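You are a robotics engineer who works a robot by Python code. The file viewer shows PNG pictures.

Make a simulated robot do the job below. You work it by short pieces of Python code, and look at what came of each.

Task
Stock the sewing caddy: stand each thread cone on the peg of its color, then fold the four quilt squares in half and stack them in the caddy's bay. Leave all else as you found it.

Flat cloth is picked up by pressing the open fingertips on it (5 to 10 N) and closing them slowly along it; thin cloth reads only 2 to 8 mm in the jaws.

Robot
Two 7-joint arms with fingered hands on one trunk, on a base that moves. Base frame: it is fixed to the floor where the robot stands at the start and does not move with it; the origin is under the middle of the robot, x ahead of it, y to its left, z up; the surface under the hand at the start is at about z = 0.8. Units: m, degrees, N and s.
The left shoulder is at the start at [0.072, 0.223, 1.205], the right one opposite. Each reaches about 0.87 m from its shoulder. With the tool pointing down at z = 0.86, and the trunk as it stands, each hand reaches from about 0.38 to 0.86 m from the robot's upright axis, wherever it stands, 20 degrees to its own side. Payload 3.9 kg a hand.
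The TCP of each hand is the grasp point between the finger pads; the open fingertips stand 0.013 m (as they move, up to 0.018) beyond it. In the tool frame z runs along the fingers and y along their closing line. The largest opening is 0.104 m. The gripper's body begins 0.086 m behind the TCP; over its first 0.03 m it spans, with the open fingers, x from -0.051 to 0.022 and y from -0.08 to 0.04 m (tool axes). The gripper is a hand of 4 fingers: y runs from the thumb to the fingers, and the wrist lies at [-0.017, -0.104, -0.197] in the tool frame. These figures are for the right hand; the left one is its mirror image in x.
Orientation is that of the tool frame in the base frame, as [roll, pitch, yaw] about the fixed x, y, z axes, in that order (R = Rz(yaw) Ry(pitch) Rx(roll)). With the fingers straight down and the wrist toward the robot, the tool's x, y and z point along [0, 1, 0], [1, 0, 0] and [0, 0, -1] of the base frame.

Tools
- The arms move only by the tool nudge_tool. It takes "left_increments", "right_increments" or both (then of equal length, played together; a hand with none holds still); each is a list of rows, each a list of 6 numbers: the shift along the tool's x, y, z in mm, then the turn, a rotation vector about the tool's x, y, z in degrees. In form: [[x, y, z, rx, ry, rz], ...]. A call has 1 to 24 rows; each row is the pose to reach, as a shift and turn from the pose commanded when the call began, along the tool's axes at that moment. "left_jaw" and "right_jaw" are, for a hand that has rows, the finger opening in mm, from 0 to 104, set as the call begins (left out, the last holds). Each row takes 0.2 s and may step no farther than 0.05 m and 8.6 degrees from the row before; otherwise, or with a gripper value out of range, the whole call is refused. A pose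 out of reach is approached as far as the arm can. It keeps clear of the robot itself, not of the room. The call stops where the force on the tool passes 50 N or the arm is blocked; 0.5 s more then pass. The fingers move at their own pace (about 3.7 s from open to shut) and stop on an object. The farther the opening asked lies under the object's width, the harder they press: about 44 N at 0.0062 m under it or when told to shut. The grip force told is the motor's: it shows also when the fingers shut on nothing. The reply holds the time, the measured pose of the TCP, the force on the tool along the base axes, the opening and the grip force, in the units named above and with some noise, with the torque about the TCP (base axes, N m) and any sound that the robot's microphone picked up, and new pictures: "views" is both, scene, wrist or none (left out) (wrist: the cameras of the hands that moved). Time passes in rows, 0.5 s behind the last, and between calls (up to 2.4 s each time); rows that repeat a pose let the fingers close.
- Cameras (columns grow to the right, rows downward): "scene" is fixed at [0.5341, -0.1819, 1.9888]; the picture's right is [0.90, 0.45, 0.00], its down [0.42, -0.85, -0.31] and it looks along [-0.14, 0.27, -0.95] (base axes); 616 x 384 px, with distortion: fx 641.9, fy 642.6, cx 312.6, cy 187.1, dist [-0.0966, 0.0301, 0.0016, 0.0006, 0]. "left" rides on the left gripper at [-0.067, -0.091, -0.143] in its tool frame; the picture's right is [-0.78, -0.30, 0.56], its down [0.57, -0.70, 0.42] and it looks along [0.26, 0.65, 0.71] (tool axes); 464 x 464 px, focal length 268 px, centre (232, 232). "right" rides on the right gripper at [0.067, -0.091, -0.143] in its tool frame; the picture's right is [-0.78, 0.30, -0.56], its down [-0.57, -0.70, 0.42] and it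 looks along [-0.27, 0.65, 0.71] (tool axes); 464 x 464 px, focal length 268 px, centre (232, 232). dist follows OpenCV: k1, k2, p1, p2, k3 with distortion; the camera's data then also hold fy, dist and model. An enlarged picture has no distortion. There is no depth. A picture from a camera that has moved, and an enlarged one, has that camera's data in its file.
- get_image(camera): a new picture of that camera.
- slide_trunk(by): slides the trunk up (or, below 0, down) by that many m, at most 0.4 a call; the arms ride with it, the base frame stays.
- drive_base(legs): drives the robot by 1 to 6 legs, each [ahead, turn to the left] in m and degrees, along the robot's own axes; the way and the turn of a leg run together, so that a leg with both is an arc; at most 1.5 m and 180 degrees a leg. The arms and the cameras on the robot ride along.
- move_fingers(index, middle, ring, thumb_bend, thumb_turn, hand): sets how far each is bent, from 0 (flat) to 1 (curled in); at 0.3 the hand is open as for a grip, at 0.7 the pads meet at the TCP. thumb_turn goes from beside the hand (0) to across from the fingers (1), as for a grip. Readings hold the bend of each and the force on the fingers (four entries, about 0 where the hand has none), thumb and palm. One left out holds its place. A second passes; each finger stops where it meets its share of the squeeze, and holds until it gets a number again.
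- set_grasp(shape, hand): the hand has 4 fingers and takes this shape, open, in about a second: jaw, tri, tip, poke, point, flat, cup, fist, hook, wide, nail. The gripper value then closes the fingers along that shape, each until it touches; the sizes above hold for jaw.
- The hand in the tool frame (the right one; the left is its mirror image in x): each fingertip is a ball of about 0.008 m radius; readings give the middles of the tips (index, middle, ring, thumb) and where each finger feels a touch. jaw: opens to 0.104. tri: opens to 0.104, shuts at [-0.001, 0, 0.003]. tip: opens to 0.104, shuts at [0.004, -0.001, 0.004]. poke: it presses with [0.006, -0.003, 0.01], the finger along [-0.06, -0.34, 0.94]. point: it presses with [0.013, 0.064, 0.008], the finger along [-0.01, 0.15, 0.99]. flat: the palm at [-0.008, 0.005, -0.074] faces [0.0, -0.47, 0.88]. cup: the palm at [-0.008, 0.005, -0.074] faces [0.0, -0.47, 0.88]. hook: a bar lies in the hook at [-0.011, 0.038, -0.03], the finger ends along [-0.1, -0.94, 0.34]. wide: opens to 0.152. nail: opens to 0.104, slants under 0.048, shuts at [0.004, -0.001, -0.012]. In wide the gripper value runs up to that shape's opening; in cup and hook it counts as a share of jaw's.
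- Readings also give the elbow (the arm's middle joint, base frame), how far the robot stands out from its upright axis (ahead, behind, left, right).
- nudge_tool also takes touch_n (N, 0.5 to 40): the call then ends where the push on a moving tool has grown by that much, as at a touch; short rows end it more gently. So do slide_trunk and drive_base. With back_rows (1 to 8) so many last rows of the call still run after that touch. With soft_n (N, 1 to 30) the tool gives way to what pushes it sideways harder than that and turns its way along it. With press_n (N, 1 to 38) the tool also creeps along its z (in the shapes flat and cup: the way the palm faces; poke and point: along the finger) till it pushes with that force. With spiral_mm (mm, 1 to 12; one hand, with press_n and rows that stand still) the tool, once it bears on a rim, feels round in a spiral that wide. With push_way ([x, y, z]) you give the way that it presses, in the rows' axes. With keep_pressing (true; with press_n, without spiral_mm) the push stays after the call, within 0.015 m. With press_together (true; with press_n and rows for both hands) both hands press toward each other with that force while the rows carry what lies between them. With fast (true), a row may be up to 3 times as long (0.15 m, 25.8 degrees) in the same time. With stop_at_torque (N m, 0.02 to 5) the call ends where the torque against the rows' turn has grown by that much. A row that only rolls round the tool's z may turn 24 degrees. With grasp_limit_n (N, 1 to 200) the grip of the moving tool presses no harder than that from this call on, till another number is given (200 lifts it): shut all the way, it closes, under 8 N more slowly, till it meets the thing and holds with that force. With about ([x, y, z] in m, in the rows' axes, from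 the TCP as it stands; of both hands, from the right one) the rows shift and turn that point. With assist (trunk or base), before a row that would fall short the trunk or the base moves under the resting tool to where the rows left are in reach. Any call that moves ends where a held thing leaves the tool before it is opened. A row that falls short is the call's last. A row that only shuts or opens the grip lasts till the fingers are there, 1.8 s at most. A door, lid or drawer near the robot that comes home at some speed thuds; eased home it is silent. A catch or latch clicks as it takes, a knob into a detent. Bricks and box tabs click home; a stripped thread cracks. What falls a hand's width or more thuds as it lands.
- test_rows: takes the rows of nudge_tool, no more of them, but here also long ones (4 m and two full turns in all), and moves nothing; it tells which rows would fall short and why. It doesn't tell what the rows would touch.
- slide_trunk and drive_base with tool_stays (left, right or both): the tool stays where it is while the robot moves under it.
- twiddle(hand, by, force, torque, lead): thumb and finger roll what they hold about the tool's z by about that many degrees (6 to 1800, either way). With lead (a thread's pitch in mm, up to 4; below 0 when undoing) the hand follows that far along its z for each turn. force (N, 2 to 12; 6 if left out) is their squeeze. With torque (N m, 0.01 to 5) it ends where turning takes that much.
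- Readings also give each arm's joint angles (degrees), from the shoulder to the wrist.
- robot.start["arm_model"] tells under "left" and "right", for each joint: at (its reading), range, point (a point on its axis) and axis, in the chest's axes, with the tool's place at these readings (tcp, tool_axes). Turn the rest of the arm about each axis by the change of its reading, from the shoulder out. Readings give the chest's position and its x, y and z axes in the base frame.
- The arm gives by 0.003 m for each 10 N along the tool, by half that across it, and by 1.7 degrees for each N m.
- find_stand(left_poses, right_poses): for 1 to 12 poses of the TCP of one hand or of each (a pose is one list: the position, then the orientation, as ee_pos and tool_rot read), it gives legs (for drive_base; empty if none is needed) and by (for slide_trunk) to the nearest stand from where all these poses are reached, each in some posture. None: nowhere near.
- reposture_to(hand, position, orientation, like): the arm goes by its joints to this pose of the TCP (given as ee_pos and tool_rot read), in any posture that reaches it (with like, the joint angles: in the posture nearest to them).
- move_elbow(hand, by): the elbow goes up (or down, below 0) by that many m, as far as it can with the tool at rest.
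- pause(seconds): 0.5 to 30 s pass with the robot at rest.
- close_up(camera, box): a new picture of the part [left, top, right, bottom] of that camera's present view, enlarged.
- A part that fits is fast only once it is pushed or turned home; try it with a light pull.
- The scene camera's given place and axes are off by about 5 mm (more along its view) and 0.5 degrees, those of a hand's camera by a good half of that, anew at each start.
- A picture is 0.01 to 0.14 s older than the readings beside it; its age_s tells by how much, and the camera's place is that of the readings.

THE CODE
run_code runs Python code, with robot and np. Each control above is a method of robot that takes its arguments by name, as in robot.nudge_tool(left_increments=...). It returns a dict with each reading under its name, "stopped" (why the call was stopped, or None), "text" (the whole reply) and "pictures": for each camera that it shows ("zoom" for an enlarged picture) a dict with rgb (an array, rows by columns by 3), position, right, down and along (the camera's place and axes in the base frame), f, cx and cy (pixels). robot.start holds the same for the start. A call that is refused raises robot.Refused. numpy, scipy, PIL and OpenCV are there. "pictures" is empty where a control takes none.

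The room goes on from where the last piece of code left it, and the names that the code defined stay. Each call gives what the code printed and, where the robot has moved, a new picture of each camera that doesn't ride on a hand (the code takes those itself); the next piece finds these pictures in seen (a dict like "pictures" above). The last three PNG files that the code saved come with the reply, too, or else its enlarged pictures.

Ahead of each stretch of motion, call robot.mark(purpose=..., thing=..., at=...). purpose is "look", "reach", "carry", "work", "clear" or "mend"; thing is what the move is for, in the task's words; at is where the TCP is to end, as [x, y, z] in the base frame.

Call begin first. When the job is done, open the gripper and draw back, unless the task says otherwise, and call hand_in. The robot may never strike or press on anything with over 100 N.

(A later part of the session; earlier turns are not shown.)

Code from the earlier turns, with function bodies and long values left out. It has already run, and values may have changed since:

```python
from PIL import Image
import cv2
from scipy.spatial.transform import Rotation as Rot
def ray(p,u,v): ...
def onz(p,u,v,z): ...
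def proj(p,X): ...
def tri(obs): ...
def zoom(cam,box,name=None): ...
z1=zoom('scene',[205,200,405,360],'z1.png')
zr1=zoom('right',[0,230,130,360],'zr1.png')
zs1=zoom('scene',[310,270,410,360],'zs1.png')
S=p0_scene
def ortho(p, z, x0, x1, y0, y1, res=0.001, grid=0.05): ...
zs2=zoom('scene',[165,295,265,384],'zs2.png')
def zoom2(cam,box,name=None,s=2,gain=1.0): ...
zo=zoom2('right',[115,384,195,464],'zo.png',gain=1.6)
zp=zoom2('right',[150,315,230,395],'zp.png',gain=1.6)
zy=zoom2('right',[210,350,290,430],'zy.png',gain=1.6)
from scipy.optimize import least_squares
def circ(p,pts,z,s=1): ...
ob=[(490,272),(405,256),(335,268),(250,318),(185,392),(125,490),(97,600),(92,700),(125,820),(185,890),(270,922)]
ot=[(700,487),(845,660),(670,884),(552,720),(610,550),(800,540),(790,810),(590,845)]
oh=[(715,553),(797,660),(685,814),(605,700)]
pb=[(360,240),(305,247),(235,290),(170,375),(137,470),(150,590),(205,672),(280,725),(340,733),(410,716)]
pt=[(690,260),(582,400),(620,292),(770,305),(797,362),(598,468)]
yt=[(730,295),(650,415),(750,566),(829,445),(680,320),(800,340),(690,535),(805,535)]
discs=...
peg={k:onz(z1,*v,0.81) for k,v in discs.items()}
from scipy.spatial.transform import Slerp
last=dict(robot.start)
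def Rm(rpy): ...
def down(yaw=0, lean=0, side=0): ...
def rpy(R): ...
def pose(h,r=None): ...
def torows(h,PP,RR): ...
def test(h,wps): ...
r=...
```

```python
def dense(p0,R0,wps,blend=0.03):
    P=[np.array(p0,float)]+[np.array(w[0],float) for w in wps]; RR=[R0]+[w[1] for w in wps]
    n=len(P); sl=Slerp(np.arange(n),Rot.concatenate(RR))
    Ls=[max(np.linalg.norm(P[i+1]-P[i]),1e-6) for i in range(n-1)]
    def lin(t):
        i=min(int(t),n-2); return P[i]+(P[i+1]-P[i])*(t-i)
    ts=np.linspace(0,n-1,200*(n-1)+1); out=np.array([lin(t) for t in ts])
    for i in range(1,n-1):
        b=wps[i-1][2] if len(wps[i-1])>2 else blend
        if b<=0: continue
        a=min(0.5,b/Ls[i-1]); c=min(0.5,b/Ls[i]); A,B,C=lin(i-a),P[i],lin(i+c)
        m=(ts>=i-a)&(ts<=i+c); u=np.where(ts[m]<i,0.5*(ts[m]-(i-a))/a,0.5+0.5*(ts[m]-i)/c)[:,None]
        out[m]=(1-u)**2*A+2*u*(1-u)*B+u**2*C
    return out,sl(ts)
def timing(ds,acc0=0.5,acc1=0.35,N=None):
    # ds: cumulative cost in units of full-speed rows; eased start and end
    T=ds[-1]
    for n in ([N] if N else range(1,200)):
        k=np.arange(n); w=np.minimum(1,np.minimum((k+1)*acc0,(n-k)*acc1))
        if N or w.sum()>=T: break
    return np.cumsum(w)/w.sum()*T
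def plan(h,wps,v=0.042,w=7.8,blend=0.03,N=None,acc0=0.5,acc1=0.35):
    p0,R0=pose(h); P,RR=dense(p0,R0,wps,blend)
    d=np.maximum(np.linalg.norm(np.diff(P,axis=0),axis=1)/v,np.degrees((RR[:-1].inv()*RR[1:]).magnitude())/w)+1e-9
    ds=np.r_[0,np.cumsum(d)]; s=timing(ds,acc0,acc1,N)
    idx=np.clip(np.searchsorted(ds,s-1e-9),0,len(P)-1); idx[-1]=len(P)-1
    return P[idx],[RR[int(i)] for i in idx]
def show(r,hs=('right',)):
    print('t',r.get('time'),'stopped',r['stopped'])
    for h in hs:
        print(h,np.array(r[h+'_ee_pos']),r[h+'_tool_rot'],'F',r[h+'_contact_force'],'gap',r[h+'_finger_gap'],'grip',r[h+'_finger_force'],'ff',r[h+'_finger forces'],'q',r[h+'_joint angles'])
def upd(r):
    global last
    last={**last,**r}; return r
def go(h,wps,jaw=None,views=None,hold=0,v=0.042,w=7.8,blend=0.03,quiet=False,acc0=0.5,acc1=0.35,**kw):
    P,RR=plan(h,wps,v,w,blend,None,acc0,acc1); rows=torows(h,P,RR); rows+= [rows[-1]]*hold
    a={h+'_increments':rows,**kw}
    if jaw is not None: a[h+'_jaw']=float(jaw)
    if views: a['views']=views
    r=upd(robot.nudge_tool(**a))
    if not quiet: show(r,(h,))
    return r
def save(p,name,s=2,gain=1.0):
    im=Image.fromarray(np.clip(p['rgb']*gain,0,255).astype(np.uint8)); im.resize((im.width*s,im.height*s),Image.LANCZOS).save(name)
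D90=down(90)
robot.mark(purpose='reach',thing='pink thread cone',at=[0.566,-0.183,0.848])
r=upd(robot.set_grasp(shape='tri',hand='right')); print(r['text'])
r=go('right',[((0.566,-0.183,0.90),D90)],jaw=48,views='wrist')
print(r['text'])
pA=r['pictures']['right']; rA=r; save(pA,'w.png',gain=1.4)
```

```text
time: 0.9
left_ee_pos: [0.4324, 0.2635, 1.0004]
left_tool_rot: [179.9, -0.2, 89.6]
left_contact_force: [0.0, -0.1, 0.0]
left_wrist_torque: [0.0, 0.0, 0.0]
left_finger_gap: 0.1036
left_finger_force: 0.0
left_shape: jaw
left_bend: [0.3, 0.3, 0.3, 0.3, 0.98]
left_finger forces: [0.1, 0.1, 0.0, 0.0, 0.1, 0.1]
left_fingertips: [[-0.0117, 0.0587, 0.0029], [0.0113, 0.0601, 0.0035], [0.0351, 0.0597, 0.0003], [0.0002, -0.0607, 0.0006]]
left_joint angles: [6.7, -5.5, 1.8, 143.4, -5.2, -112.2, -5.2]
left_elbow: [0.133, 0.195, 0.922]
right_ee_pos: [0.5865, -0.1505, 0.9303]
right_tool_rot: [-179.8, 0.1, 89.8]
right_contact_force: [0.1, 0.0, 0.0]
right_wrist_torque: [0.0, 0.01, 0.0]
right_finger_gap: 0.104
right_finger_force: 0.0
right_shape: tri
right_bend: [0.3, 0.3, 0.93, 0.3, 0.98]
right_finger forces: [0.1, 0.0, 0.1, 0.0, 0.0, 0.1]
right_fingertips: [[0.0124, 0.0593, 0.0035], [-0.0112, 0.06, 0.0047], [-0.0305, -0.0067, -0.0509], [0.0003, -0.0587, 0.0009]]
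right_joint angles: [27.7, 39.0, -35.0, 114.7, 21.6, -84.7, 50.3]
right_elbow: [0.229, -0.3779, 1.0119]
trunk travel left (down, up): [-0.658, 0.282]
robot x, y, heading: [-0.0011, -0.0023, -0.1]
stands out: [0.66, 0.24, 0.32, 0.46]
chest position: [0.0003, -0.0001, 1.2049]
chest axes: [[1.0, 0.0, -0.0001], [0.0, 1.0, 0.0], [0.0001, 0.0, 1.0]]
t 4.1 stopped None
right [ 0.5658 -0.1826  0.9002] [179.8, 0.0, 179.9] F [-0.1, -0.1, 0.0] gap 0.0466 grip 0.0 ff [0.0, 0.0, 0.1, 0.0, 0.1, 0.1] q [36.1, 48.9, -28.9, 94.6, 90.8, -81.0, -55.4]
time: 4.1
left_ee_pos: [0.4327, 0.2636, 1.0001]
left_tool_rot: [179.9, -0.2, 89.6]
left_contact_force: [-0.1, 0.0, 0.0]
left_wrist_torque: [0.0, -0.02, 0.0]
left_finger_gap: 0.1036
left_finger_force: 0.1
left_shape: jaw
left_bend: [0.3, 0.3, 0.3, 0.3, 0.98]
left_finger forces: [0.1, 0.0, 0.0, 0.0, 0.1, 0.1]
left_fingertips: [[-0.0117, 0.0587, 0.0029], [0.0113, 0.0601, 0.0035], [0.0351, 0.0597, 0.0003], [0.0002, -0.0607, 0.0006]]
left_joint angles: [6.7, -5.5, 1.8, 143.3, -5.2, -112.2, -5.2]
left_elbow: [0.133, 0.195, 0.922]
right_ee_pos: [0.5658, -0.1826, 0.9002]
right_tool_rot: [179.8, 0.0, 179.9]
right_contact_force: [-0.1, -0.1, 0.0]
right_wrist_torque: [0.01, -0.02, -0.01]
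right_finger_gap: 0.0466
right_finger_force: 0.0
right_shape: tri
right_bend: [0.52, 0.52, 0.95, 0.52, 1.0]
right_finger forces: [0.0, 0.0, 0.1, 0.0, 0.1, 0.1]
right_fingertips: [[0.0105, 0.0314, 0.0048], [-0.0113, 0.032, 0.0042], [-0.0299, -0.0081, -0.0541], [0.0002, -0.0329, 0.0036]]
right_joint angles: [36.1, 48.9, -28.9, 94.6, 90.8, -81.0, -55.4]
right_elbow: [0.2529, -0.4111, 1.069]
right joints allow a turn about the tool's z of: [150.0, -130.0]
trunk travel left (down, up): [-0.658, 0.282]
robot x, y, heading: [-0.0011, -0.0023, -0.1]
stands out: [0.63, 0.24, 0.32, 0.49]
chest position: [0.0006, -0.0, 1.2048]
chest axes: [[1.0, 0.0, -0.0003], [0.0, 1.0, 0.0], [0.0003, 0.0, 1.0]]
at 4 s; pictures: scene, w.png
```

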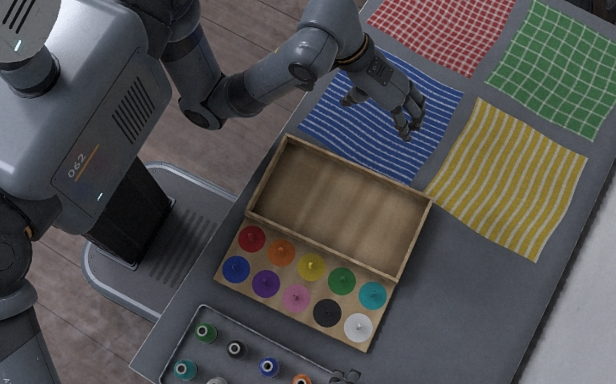

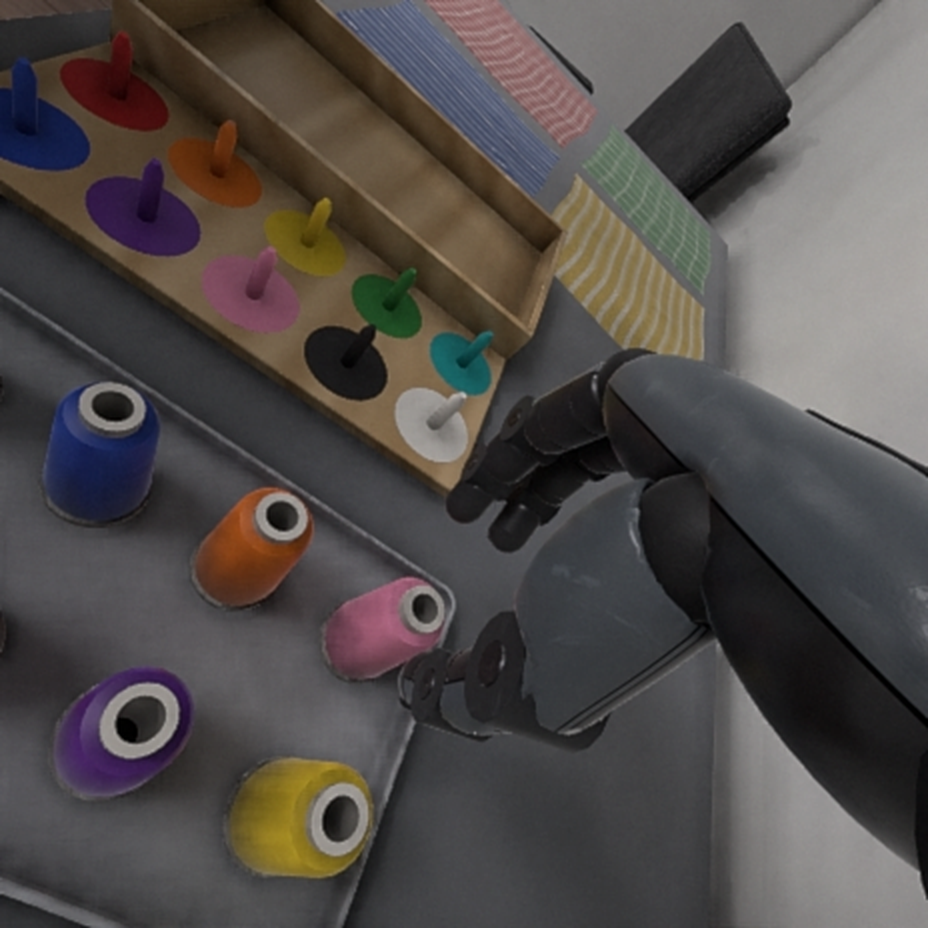

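```python
from scipy.ndimage import map_coordinates, gaussian_filter
def zoom_at(cam,pfull,X,rad,minw=78):
    a=np.linspace(0,2*np.pi,16);uv=proj(pfull,np.c_[X[0]+rad*np.cos(a),X[1]+rad*np.sin(a),np.full(16,X[2])])
    H,W=pfull['rgb'].shape[:2]; c=(uv.min(0)+uv.max(0))/2; w=max(minw,(uv.max(0)-uv.min(0)).max()); w=min(w,H)
    l=np.clip(c[0]-w/2,0,W-w);t=np.clip(c[1]-w/2,0,H-w)
    return zoom(cam,[int(l),int(t),int(l+w),int(t+w)])
def samp(p,XYZ,blur=0.7):
    if '_b' not in p: p['_b']=gaussian_filter(p['rgb'].astype(float),(blur,blur,0))
    uv=proj(p,XYZ.reshape(-1,3))-0.5
    return np.stack([map_coordinates(p['_b'][...,c],[uv[:,1],uv[:,0]],order=1,cval=np.nan) for c in range(3)],-1).reshape(XYZ.shape[:-1]+(3,))
def cfit(P,c0,r0,tol=0.0003):
    f=lambda x:np.linalg.norm(P-x[:2],axis=1)-x[2]
    x=least_squares(f,np.r_[c0,r0],loss='cauchy',f_scale=tol/2,x_scale=1e-3).x
    return x,np.abs(f(x))<tol
def ring(p,c,z,search=0.008):
    res=0.0002;n=int((search+0.012)/res);g=np.arange(-n,n+1)*res
    X,Y=np.meshgrid(c[0]+g,c[1]+g,indexing='ij');im=np.nan_to_num(samp(p,np.stack([X,Y,np.full_like(X,z)],-1))).min(-1).astype(np.float32)
    m=int(0.0105/res);gg=np.arange(-m,m+1)*res;rr=np.hypot(*np.meshgrid(gg,gg))
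    T=((rr>0.0062)&(rr<0.0087))*1.0;T/=T.sum();I=((rr<0.0056)&(rr>0.003))*1.0;O=((rr>0.0094)&(rr<0.0105))*1.0
    T=(T-0.7*I/I.sum()-0.3*O/O.sum()).astype(np.float32)
    sc=cv2.matchTemplate(im,T,cv2.TM_CCORR);i,j=np.unravel_index(sc.argmax(),sc.shape);c=np.array([X[i+m,j+m],Y[i+m,j+m]])
    a=np.linspace(0,2*np.pi,72,endpoint=False);out=[]
    for r0,sg in ((0.0059,1),(0.009,-1)):
        rs=r0+np.linspace(-0.0013,0.0013,53)
        Q=np.stack([c[0]+np.cos(a)[:,None]*rs,c[1]+np.sin(a)[:,None]*rs,np.full((72,53),z)],-1)
        gr=np.nan_to_num(np.gradient(samp(p,Q).min(-1),axis=1))*sg;k=gr.argmax(1);ok=gr.max(1)>0.25*np.percentile(gr.max(1),70)
        P=Q[np.arange(72),k,:2][ok];x,inl=cfit(P,c,r0,0.0002);out.append((x,inl.sum(),P[inl]))
    return out
def disc(p,c,z,search=0.006):
    a=np.linspace(0,2*np.pi,90,endpoint=False);c=np.array(c[:2]);r0=0.026
    for s in (search,0.002):
        rs=r0+np.linspace(-s,s,61)
        Q=np.stack([c[0]+np.cos(a)[:,None]*rs,c[1]+np.sin(a)[:,None]*rs,np.full((90,61),z)],-1)
        I=np.log(samp(p,Q)+8);gr=np.nan_to_num(np.linalg.norm(np.gradient(I,axis=1),axis=-1));k=gr.argmax(1)
        P=Q[np.arange(90),k,:2][gr.max(1)>0]
        best=None;rng=np.random.default_rng(0)
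        for _ in range(150):
            T=P[rng.choice(len(P),3,replace=False)]
            try: cc=np.linalg.solve(np.c_[2*T,np.ones(3)],(T**2).sum(1))
            except Exception: continue
            r=np.sqrt(cc[2]+cc[0]**2+cc[1]**2)
            if abs(r-0.026)>0.002: continue
            n=(np.abs(np.linalg.norm(P-cc[:2],axis=1)-r)<0.0004).sum()
            if best is None or n>best[0]: best=(n,cc[:2],r)
        if best is None: return None
        x,inl=cfit(P,best[1],best[2],0.0004);c=x[:2];r0=x[2]
    return x,inl.sum(),P[inl]
ZT=0.8635;ZB=0.81
obsA={}
for k,uv in dict(pink=(423,608),orange=(281,516),blue=(112,408),purple=(139,719),yellow=(339,818)).items():
    X=onz(pA,uv[0]/2,uv[1]/2,ZT);z=zoom_at('right',pA,X,0.02);o=ring(z,X,ZT)
    obsA[k]=(z,o);print(k,o[0][0],o[0][1],o[1][0],o[1][1])
for k,z in dict(orange=zo,pink=zp,yellow=zy).items():
    o=ring(z,obsA[k][1][0][0],ZT);print('start view',k,o[0][0],o[0][1],o[1][0],o[1][1])
dA={}
for k in peg:
    X=peg[k]+[-0.008,0,0];z=zoom_at('right',pA,X,0.035);o=disc(z,X,ZB,0.008);dA[k]=(z,o)
    zs=zoom_at('scene',seen['scene'],peg[k],0.035,64);os_=disc(zs,peg[k],ZB,0.003);peg[k]=np.r_[os_[0][:2],ZB]
    print(k,o[0],o[1],'scene',os_[0],os_[1])
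zt=zoom2('scene',[160,290,330,384],'zt.png')
```

```text
pink [ 0.5744 -0.1821  0.0059] 72 [ 0.5744 -0.1821  0.009 ] 55
orange [ 0.5102 -0.1812  0.0059] 72 [ 0.5102 -0.1813  0.009 ] 65
blue [ 0.4461 -0.1804  0.0059] 72 [ 0.4461 -0.1804  0.009 ] 62
purple [ 0.5092 -0.2533  0.0059] 72 [ 0.5091 -0.2535  0.0091] 70
yellow [ 0.5736 -0.2542  0.006 ] 72 [ 0.5735 -0.2543  0.0091] 45
start view orange [ 0.5022 -0.183   0.006 ] 72 [ 0.5022 -0.183   0.0091] 53
start view pink [ 0.5666 -0.1838  0.0059] 44 [ 0.5666 -0.1838  0.009 ] 38
start view yellow [ 0.5656 -0.2566  0.006 ] 72 [ 0.5656 -0.2566  0.0091] 68
red [0.3104 0.0088 0.0255] 85 scene [0.3087 0.0135 0.0258] 90
orange [0.3718 0.01   0.0255] 85 scene [0.3709 0.0148 0.0259] 90
yellow [0.4332 0.0112 0.0255] 80 scene [0.433  0.016  0.0259] 90
green [0.4945 0.0125 0.0255] 82 scene [0.4951 0.0172 0.0259] 90
teal [0.556  0.0138 0.0254] 86 scene [0.5573 0.0185 0.0258] 90
blue [ 0.3113 -0.0539  0.0254] 51 scene [ 0.3099 -0.0506  0.0258] 90
purple [ 0.3726 -0.0528  0.0256] 87 scene [ 0.372  -0.0494  0.0259] 90
pink [ 0.4341 -0.0514  0.0257] 86 scene [ 0.4342 -0.0481  0.026 ] 90
black [ 0.4957 -0.0503  0.0256] 87 scene [ 0.4963 -0.0469  0.0258] 90
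white [ 0.5574 -0.049   0.0258] 87 scene [ 0.5585 -0.0457  0.0261] 90
at 4 s; pictures: zt.png
```

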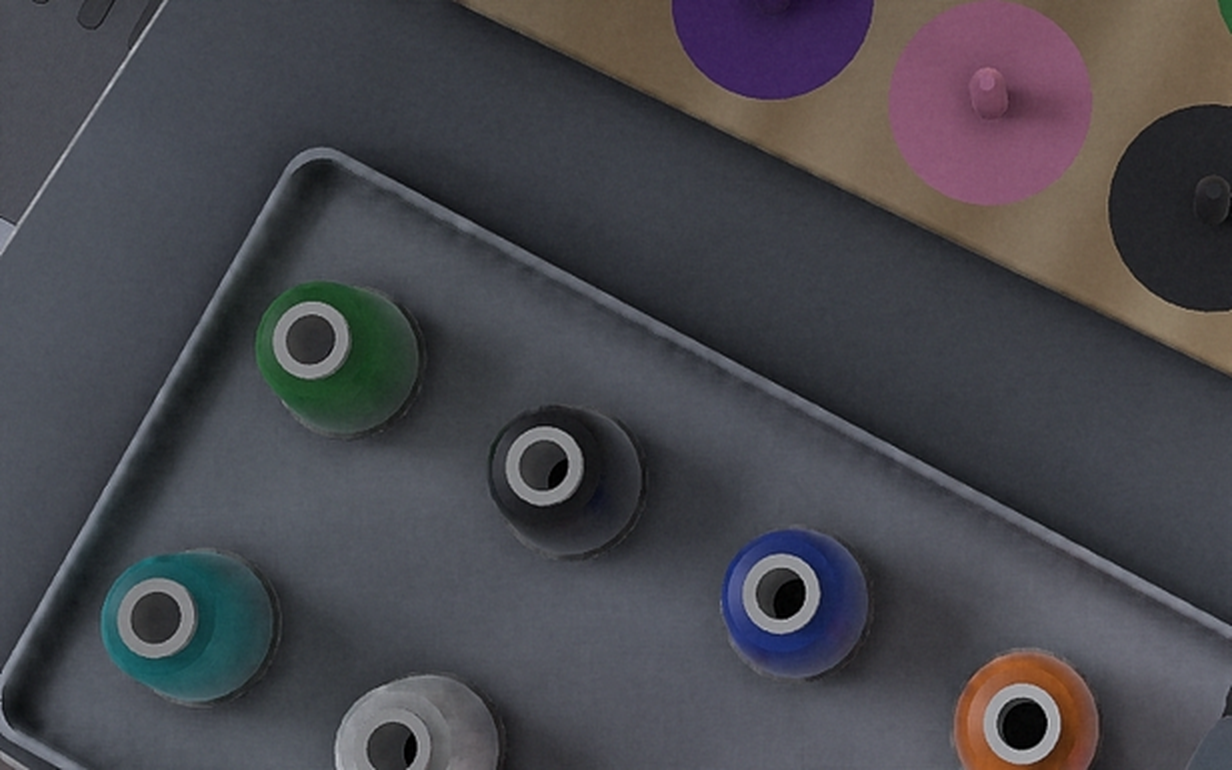

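```python
def tips_world(h,r):
    p,R=pose(h,r); return p+R.apply(np.array(r[h+'_fingertips']))
def drawtips(p,h,r,s=2,gain=2.5):
    im=cv2.resize(np.clip(p['rgb']*gain,0,255).astype(np.uint8),None,fx=s,fy=s,interpolation=cv2.INTER_CUBIC)
    for X in tips_world(h,r):
        d=X-p['position'];d/=np.linalg.norm(d);a=np.cross(d,[0,0,1]);a/=np.linalg.norm(a);b=np.cross(d,a)
        t=np.linspace(0,2*np.pi,40)[:,None];uv=proj(p,X+0.008*(a*np.cos(t)+b*np.sin(t)))*s
        cv2.polylines(im,[np.round(uv).astype(np.int32)],True,(255,255,0),1)
    return im
zf=zoom('right',[185,225,305,375])
Image.fromarray(drawtips(zf,'right',rA)).save('a.png')
Image.fromarray(drawtips(p0_right,'right',robot.start)).crop((300,380,700,860)).resize((800,960)).save('b.png')
```

```text
at 4 s; pictures: a.png, b.png
```

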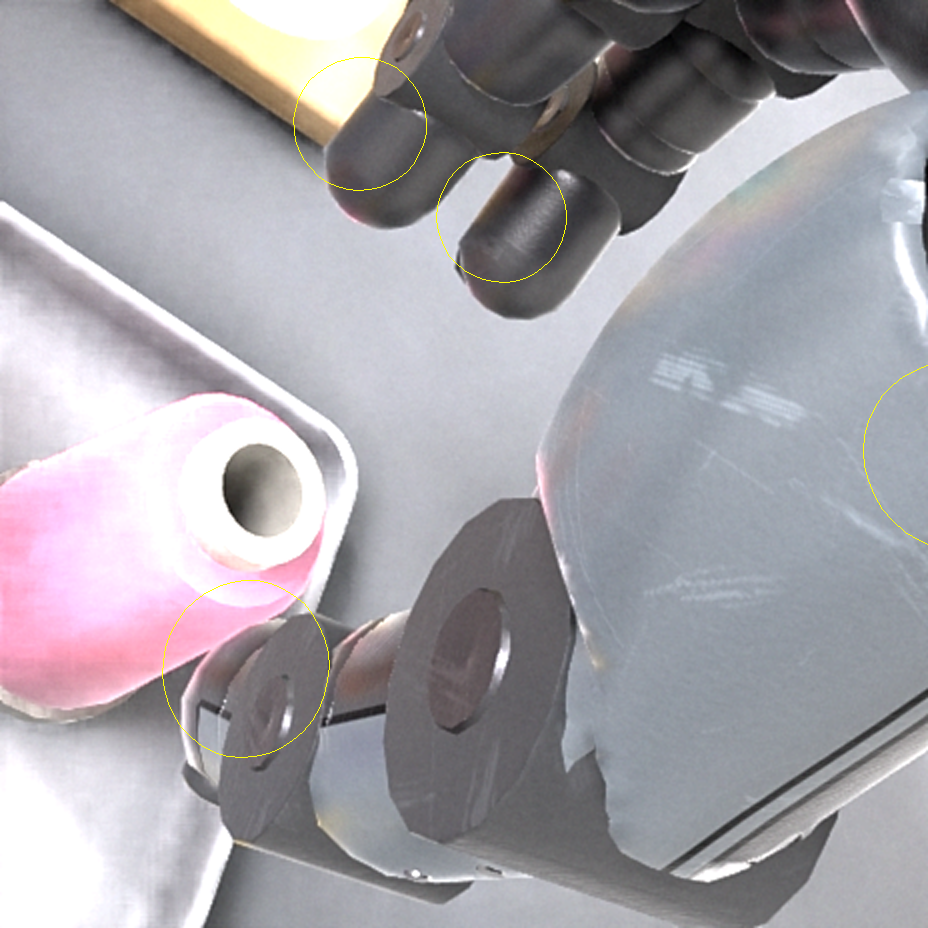

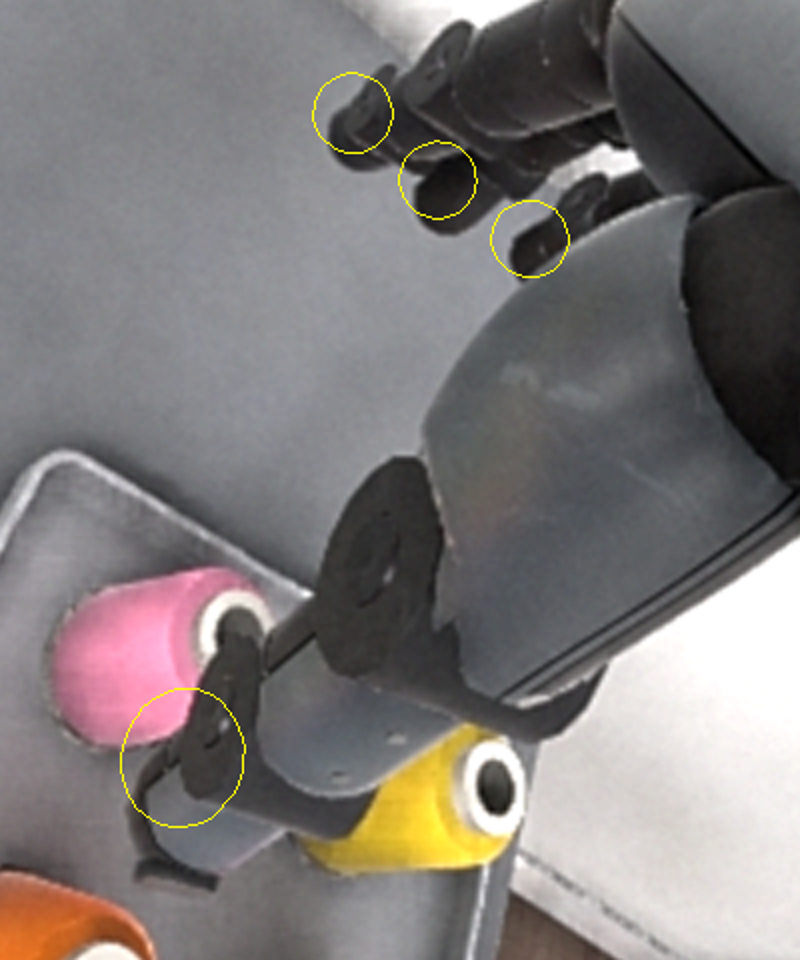

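```python
def camR(p): return np.stack([p['right'],p['down'],p['along']],1).astype(float)
def camdir(p,X):
    d=camR(p).T@(np.array(X)-p['position']); return d/np.linalg.norm(d)
views={}   # name -> (kind, pos, Rmat)
OBS=[]     # (view, landmark, dir in camera frame, sigma m)
def addview(n,kind,p): views[n]=(kind,np.array(p['position'],float),camR(p))
def addobs(n,lm,p,X,sig=0.0002): OBS.append((n,lm,camdir(p,X),sig))
addview('s','scene',S);addview('r0','right',p0_right);addview('rA','right',pA)
for k,(z,o) in obsA.items(): addobs('rA','c_'+k,z,np.r_[o[0][0][:2],ZT])
for k,z in dict(orange=zo,pink=zp,yellow=zy).items():
    o=ring(z,obsA[k][1][0][0],ZT);addobs('r0','c_'+k,z,np.r_[o[0][0][:2],ZT])
for k,(z,o) in dA.items(): addobs('rA','p_'+k,z,np.r_[o[0][:2],ZB],0.0003); addobs('s','p_'+k,S,peg[k])
o=disc(zr1,(0.549,-0.048),ZB);addobs('r0','p_white',zr1,np.r_[o[0][:2],ZB])
LM={'p_'+k:peg[k][:2].copy() for k in peg}
LM.update({'c_'+k:obsA[k][1][0][0][:2].copy() for k in obsA})
for k,uv in dict(green=(311,340),black=(544,465),blue=(781,593),orange=(1022,724),teal=(156,618),white=(392,748)).items():
    X=onz(zt,uv[0]/2,uv[1]/2,ZT);z=zoom_at('scene',seen['scene'],X,0.02,64)
    x=ring(z,X,ZT,0.003)[0][0] if k!='white' else X
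    print(k,x);addobs('s','c_'+k,z,np.r_[x[:2],ZT],0.0002 if k!='white' else 0.0006);LM['c_'+k]=x[:2].copy()
tw=tips_world('right',rA)
TIPS=[(camR(zf).T@(tw[i]-zf['position']),camR(zf).T@ray(zf,u/2,v/2)[1]) for i,(u,v) in ((0,(386,168)),(1,(523,259)))]
CAL={}
def BA(verbose=True):
    global CAL
    lms=sorted(LM);vs=[v for v in views if views[v][0]!='scene']
    def unpack(x):
        i=14;L={k:x[i+2*j:i+2*j+2] for j,k in enumerate(lms)};i+=2*len(lms)
        return x[:6],x[6:12],x[12],x[13],L,{v:x[i+6*j:i+6*j+6] for j,v in enumerate(vs)}
    def f(x):
        sc,m,zt_,zb_,L,V=unpack(x);res=[sc[:3]/0.006,sc[3:]/0.008,m[:3]/0.004,m[3:]/0.006,[(zt_-0.8635)/0.003,(zb_-0.809)/0.003]]
        C={}
        for v,(kind,pos,Rc) in views.items():
            e=sc if kind=='scene' else m
            pos=pos+Rc@e[:3];Rc=Rc@Rot.from_rotvec(e[3:]).as_matrix()
            if kind!='scene':
                pos=pos+V[v][:3];Rc=Rot.from_rotvec(V[v][3:]).as_matrix()@Rc;res+=[V[v][:3]/0.0008,V[v][3:]/0.003]
            C[v]=(pos,Rc)
        for v,lm,d,s in OBS:
            X=np.r_[L[lm],zt_ if lm[0]=='c' else zb_];res.append(np.cross(X-C[v][0],C[v][1]@d)/s)
        for X,d in TIPS: res.append(np.cross(X-m[:3],Rot.from_rotvec(m[3:]).apply(d))/0.0007)
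        return np.concatenate(res)
    x0=np.r_[np.zeros(12),0.8635,0.809,np.concatenate([LM[k] for k in lms]),np.zeros(6*len(vs))]
    s=least_squares(f,x0,x_scale=1e-3,loss='soft_l1',f_scale=2);sc,m,zt_,zb_,L,V=unpack(s.x)
    LM.update({k:v.copy() for k,v in L.items()});CAL.update(scene=sc,right=m,zt=zt_,zb=zb_,V=V)
    if verbose:
        print('cost',s.cost,'scene',sc,'mount',m,'zt',zt_,'zb',zb_)
        for v in V: print(v,V[v])
        for k in lms: print(k,LM[k])
def corr(p,cam):
    e=CAL[cam];Rc=camR(p);q=dict(p);q['position']=np.array(p['position'])+Rc@e[:3];Rc=Rc@Rot.from_rotvec(e[3:]).as_matrix()
    q['right'],q['down'],q['along']=Rc.T;return q
BA()
```

```text
green [ 0.3184 -0.1775  0.0059]
black [ 0.3826 -0.1784  0.0059]
blue [ 0.4468 -0.1792  0.0059]
orange [ 0.511 -0.18   0.006]
teal [ 0.3174 -0.2498  0.0059]
white [ 0.3816 -0.2506  0.8635]
cost 2.588361493065052 scene [-0.0014 -0.0019 -0.0001  0.0026 -0.0021  0.0008] mount [-0.0029 -0.0038  0.0002  0.0067  0.0006  0.002 ] zt 0.8635258766075594 zb 0.8091292564352291
r0 [-0.0001 -0.     -0.0001  0.0006  0.0005  0.0004]
rA [ 0.0001  0.      0.0001  0.0016 -0.0006 -0.0007]
c_black [ 0.3769 -0.1759]
c_blue [ 0.4411 -0.1767]
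c_green [ 0.3126 -0.175 ]
c_orange [ 0.5055 -0.1776]
c_pink [ 0.5698 -0.1784]
c_purple [ 0.5045 -0.25  ]
c_teal [ 0.3116 -0.2474]
c_white [ 0.3759 -0.2482]
c_yellow [ 0.5689 -0.2508]
p_black [ 0.4906 -0.0442]
p_blue [ 0.3038 -0.0477]
p_green [0.4893 0.0201]
p_orange [0.3648 0.0177]
p_pink [ 0.4283 -0.0453]
p_purple [ 0.366  -0.0466]
p_red [0.3025 0.0165]
p_teal [0.5516 0.0213]
p_white [ 0.5528 -0.0429]
p_yellow [0.4271 0.0189]
at 4 s; pictures: 055_zoom.png, 056_zoom.png, 057_zoom.png
```

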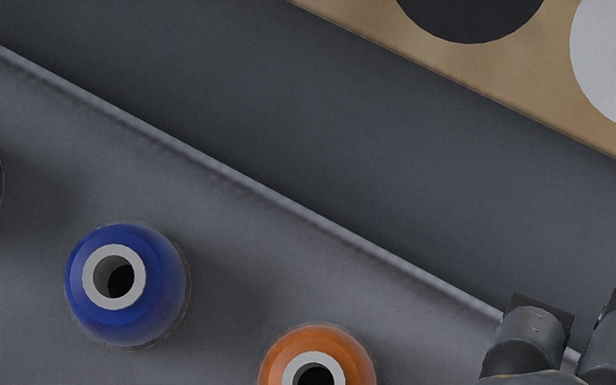

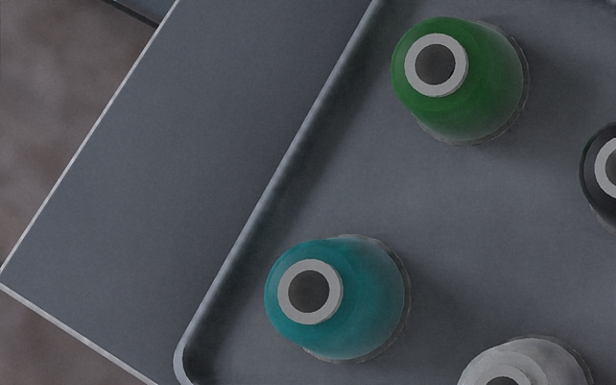

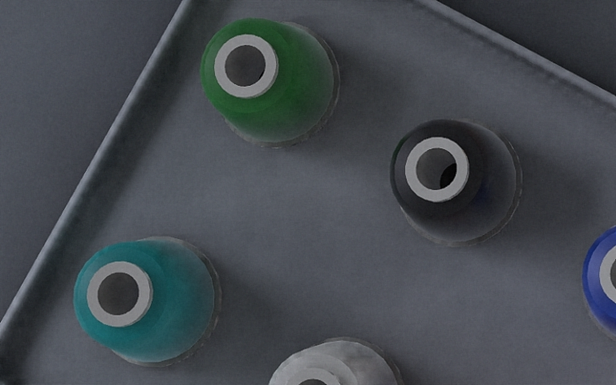

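```python
ZG=0.847
def gpos(k,z=ZG): return np.r_[LM['c_'+k]+[-0.001,-0.001],z]
robot.mark(purpose='reach',thing='pink thread cone',at=gpos('pink').tolist())
r=go('right',[(gpos('pink',0.875),D90),(gpos('pink'),D90)],v=0.02,views='wrist')
pB=r['pictures']['right'];rB=r
zB=corr(zoom('right',[190,225,300,345]),'right');o=ring(zB,LM['c_pink'],ZT);print(o[0][:2],o[1][:2])
save(zB,'a.png',gain=1.5)
r=upd(robot.nudge_tool(right_increments=[[0]*6],right_jaw=15,grasp_limit_n=12,views='wrist'));show(r);print(r['right_fingertips'])
pC=r['pictures']['right'];rC=r
zC=corr(zoom('right',[190,225,300,345]),'right');o=ring(zC,LM['c_pink'],ZT);print(o[0][:2],o[1][:2])
save(zC,'b.png',gain=1.5)
```

```text
t 5.6 stopped None
right [ 0.5687 -0.1804  0.8469] [-179.9, 0.0, -179.9] F [-0.1, 0.0, 0.1] gap 0.0466 grip 0.0 ff [0.0, 0.0, 0.1, 0.0, 0.0, 0.1] q [34.7, 45.3, -32.0, 89.1, 87.6, -77.6, -60.3]
(array([ 0.5693, -0.1783,  0.0059]), np.int64(72)) (array([ 0.5693, -0.1783,  0.009 ]), np.int64(47))
t 7.1 stopped None
right [ 0.5688 -0.1805  0.8465] [-179.9, 0.0, -179.9] F [-0.1, 0.0, 0.2] gap 0.0218 grip 12.3 ff [6.0, 4.8, 0.0, 0.1, 10.7, 0.1] q [34.7, 45.3, -32.0, 89.1, 87.6, -77.5, -60.3]
[[0.0077, 0.0188, 0.0047], [-0.0119, 0.018, 0.0045], [-0.0298, -0.0071, -0.0594], [0.0007, -0.0215, 0.0025]]
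(array([ 0.57  , -0.1794,  0.0059]), np.int64(71)) (array([ 0.5699, -0.1793,  0.009 ]), np.int64(40))
at 7 s; pictures: scene, a.png, b.png
```

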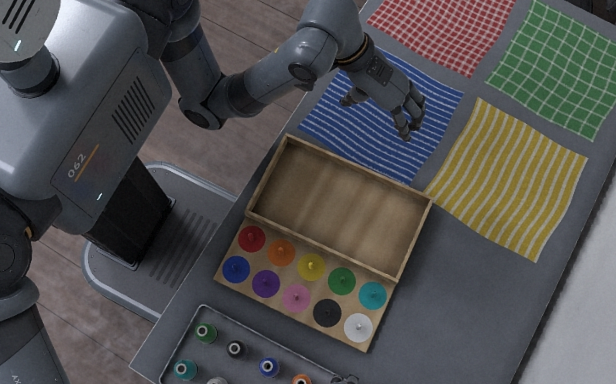

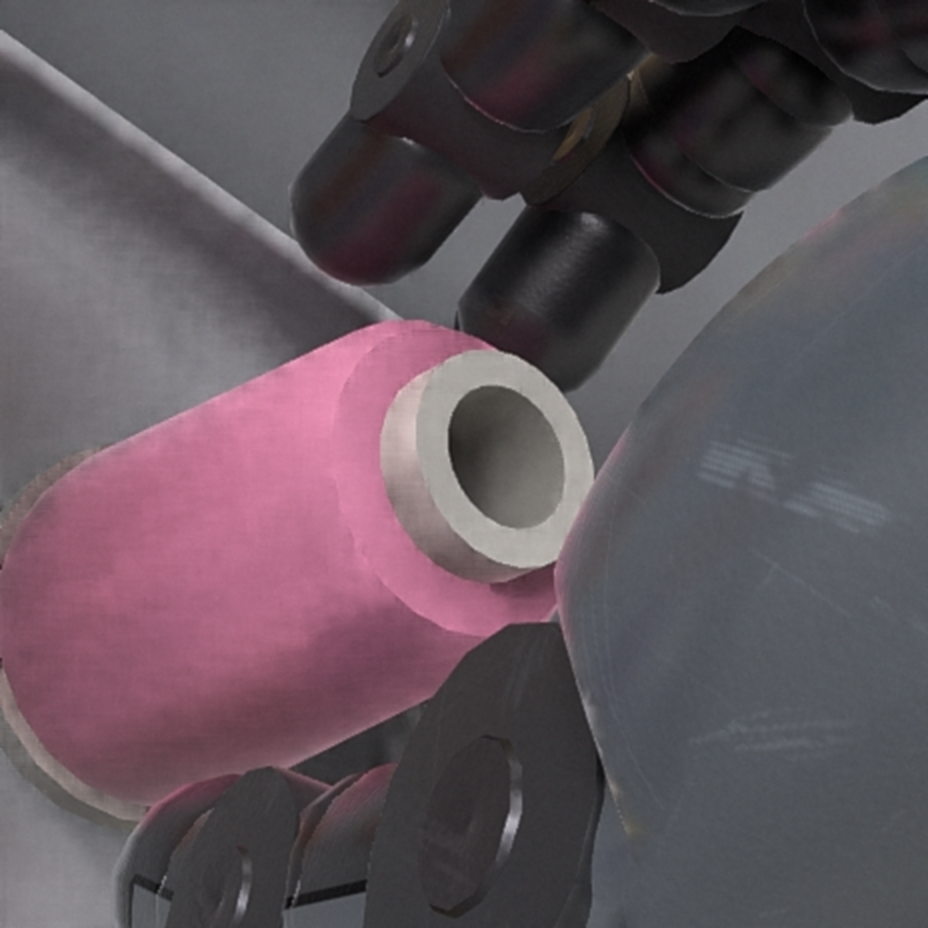

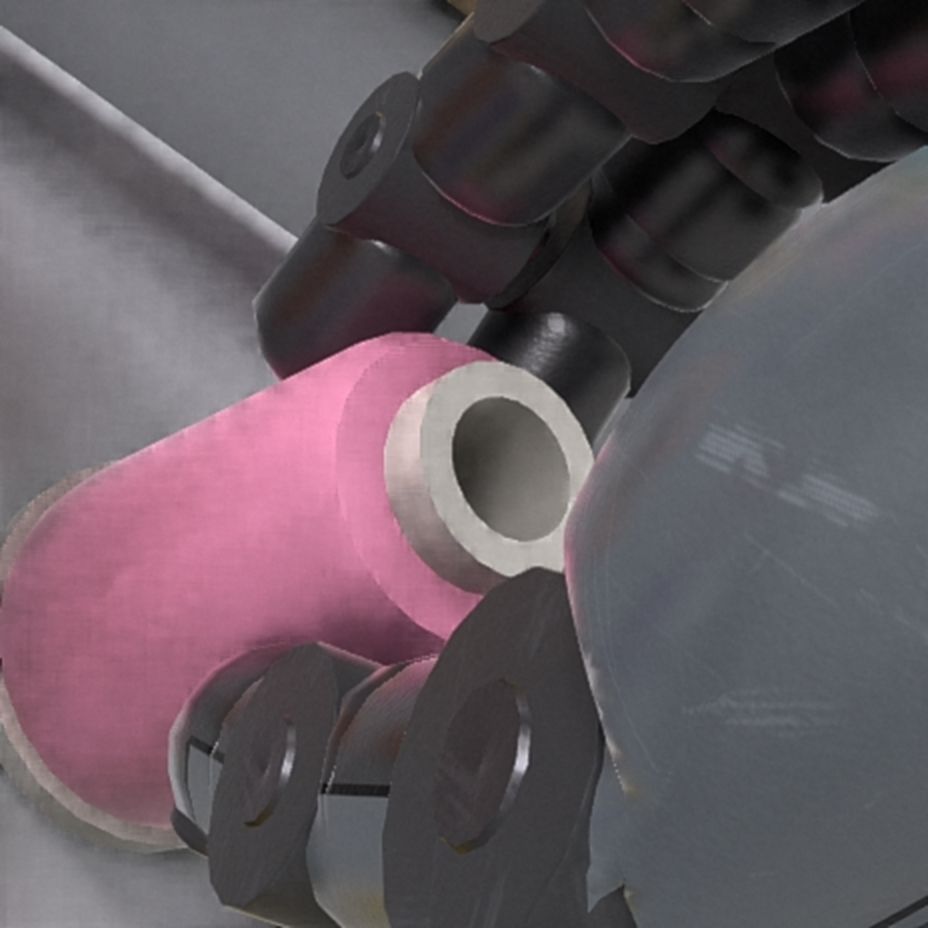

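```python
def ppos(k,z): return np.r_[LM['p_'+k]+[-0.0012,-0.0011],z]
ZH=0.897
robot.mark(purpose='carry',thing='pink thread cone',at=ppos('pink',0.852).tolist())
r=go('right',[(gpos('pink',0.925),D90,0.035),(ppos('pink',0.925),D90,0.025),(ppos('pink',ZH),D90)],v=0.036,views='wrist')
pD=r['pictures']['right'];rD=r;save(pD,'w.png',gain=1.4)
zD=corr(zoom('right',[160,235,290,365]),'right');save(zD,'a.png',gain=1.5)
p_,R_=pose('right');o=ring(zD,p_[:2]+0.001,p_[2]+0.017);print(o[0][0][:2]-p_[:2],o[0][:2],o[1][:2])
```

```text
t 9.6 stopped None
right [ 0.427  -0.0455  0.8968] [-179.9, 0.1, -179.9] F [-0.1, -0.1, -0.2] gap 0.0218 grip 11.6 ff [6.0, 4.8, 0.0, 0.0, 10.6, 0.0] q [27.0, 48.0, -39.4, 127.0, 73.4, -72.2, -27.2]
[0.0009 0.0011] (array([ 0.4279, -0.0444,  0.006 ]), np.int64(71)) (array([ 0.4278, -0.0444,  0.009 ]), np.int64(40))
at 10 s; pictures: scene, w.png, a.png
```

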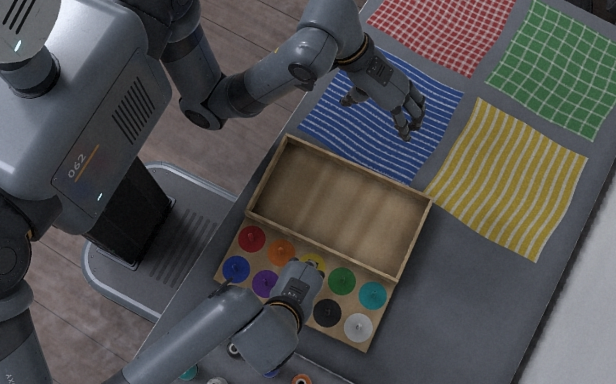

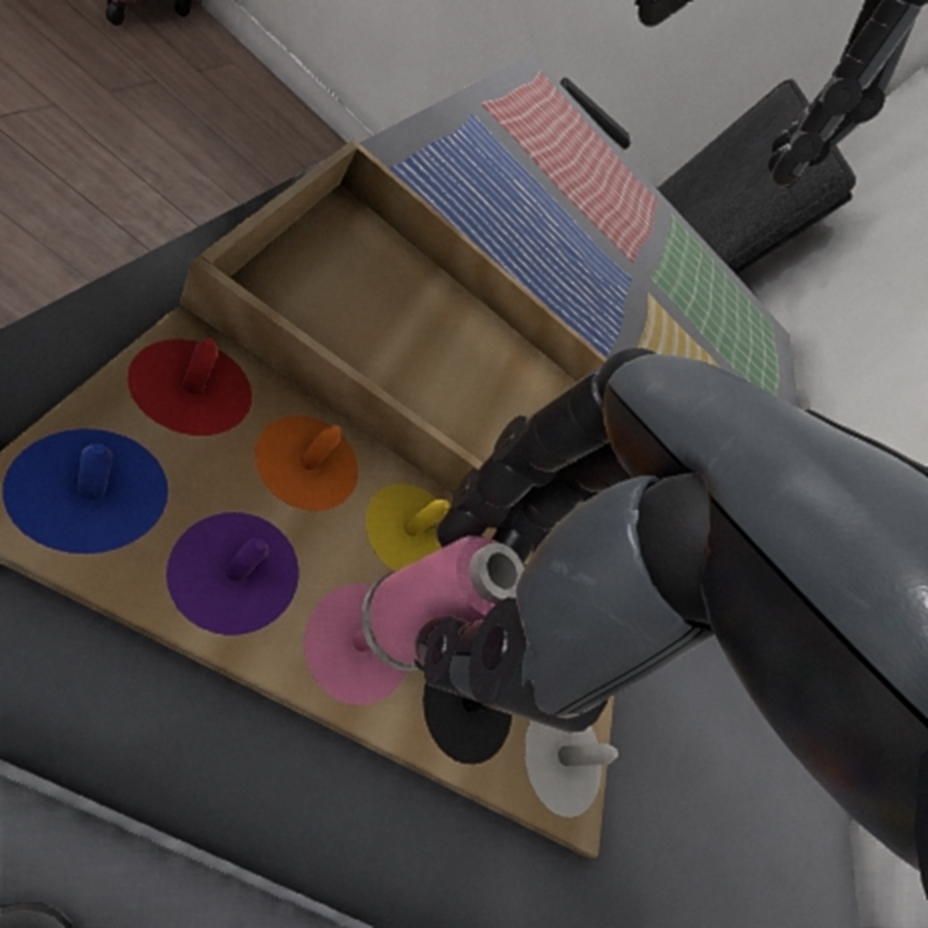

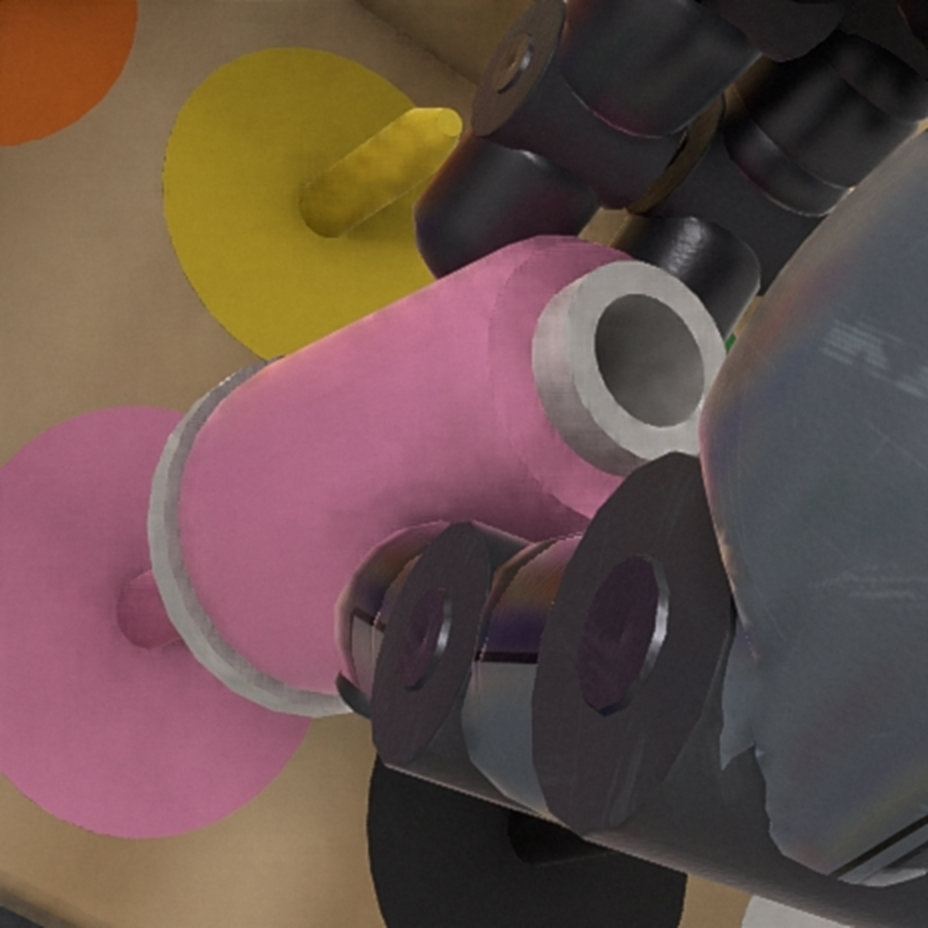

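```python
def see_discs(name,pfull,keys):
    addview(name,'right',pfull);pc=corr(pfull,'right');out={}
    for k in keys:
        X=np.r_[LM['p_'+k],CAL['zb']];uv=proj(pc,X)[0]
        if not(5<uv[0]<459 and 5<uv[1]<459): continue
        z=zoom_at('right',pc,X,0.033);zc=corr(z,'right');o=disc(zc,X,CAL['zb'],0.004)
        if o is None or o[1]<38: continue
        OBS.append((name,'p_'+k,camdir(zc,np.r_[o[0][:2],CAL['zb']]),0.0002 if o[1]>65 else 0.0005));out[k]=(o[0][:2]-LM['p_'+k],o[0][2],o[1])
    return out
for k,v in see_discs('rD',pD,list(peg)).items(): print(k,v)
addview('rB','right',pB);o=ring(zB,LM['c_pink'],ZT);OBS.append(('rB','c_pink',camdir(zB,np.r_[o[0][0][:2],ZT]),0.0002))
foot=[(240,372),(190,420),(158,480),(148,545),(165,615),(205,670),(260,705),(320,716)]
p_,R_=pose('right')
for dz in (0.040,0.042,0.044): 
    c=circ(zD,foot,p_[2]-dz,2);print(dz,c,c[0]-p_[:2])
BA()
save(zD,'a.png',1)
```

```text
red (array([ 0.0006, -0.0004]), np.float64(0.02606413316015389), np.int64(85))
orange (array([ 0.0007, -0.0004]), np.float64(0.026087634602713974), np.int64(85))
yellow (array([ 0.0008, -0.0004]), np.float64(0.026035932588928626), np.int64(61))
blue (array([ 0.0006, -0.0006]), np.float64(0.026055665003345583), np.int64(90))
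purple (array([ 0.0008, -0.0005]), np.float64(0.026097143976638225), np.int64(90))
pink (array([ 0.0011, -0.0004]), np.float64(0.026201575024793717), np.int64(64))
black (array([ 0.0012, -0.    ]), np.float64(0.026337027573011238), np.int64(56))
white (array([ 0.0016, -0.0003]), np.float64(0.02623828066896694), np.int64(62))
0.04 (array([ 0.4267, -0.0482]), np.float64(0.0183), np.float64(0.00031)) [-0.0003 -0.0027]
0.042 (array([ 0.4274, -0.0473]), np.float64(0.0185), np.float64(0.00031)) [ 0.0004 -0.0018]
0.044 (array([ 0.4282, -0.0464]), np.float64(0.0187), np.float64(0.00032)) [ 0.0012 -0.0009]
cost 3.459435956297914 scene [-0.0011 -0.0016  0.0018  0.0023 -0.0024  0.0007] mount [-0.003  -0.0036  0.0006  0.0076  0.001   0.0026] zt 0.863660891331135 zb 0.8097032180896929
r0 [-0.0002 -0.0001 -0.0001  0.0004  0.0008  0.0005]
rA [ 0.0001 -0.0001  0.0002  0.0016 -0.0008 -0.0004]
rD [-0.0002  0.0002 -0.0003  0.0003  0.001  -0.0003]
rB [ 0.0003 -0.0001  0.0001  0.0001 -0.0007 -0.0004]
c_black [ 0.3772 -0.176 ]
c_blue [ 0.4414 -0.1767]
c_green [ 0.3131 -0.175 ]
c_orange [ 0.5056 -0.1776]
c_pink [ 0.5698 -0.1784]
c_purple [ 0.5047 -0.2498]
c_teal [ 0.3121 -0.2473]
c_white [ 0.3763 -0.2481]
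c_yellow [ 0.5689 -0.2507]
p_black [ 0.4907 -0.0445]
p_blue [ 0.3043 -0.0481]
p_green [0.4895 0.0196]
p_orange [0.3652 0.0172]
p_pink [ 0.4286 -0.0456]
p_purple [ 0.3664 -0.0469]
p_red [0.3031 0.016 ]
p_teal [0.5516 0.0209]
p_white [ 0.5528 -0.0432]
p_yellow [0.4274 0.0184]
at 10 s; pictures: a.png
```

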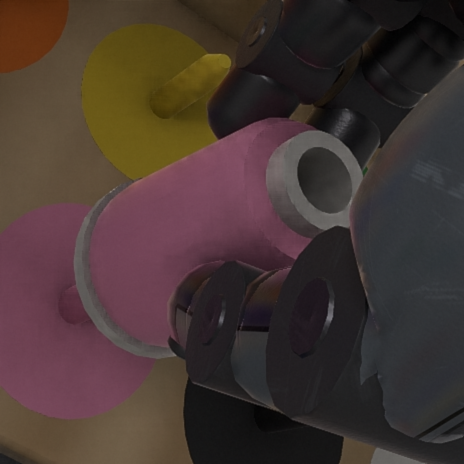

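```python
tgt=np.array([0.4282,-0.0456,0.851])
r=go('right',[(np.r_[tgt[:2]+[0,0.0004],0.888],D90),(tgt,D90)],v=0.008,touch_n=5,views='wrist')
print(r['text'][:300])
zE=corr(zoom('right',[160,235,290,365]),'right');save(zE,'a.png',1,gain=1.5)
```

```text
t 12.3 stopped stopped in row 8 (right hand): the force on the tool changed by as much as was asked; the commanded pose now lies on the row's line, as far along as the tool got
right [ 0.4289 -0.0456  0.8547] [180.0, 0.1, -179.9] F [0.0, -0.1, 1.8] gap 0.0218 grip 11.9 ff [6.3, 5.2, 0.0, 0.0, 11.0, 0.0] q [24.7, 46.6, -42.9, 123.0, 70.2, -68.5, -31.0]
time: 12.3
left_ee_pos: [0.4323, 0.2635, 1.0002]
left_tool_rot: [179.9, -0.2, 89.6]
left_contact_force: [-0.1, 0.0, 0.0]
left_wrist_torque: [-0.01, -0.01, 0.0]
left_finger_gap: 0.1036
left_finger_force: 0.1
left_shape: jaw
left_bend: [0.3, 0.3, 0.3, 0.3, 0.98]
left_finger forces: [0.1, 0.0, 0.0, 0.0
at 12 s; pictures: scene, a.png
```

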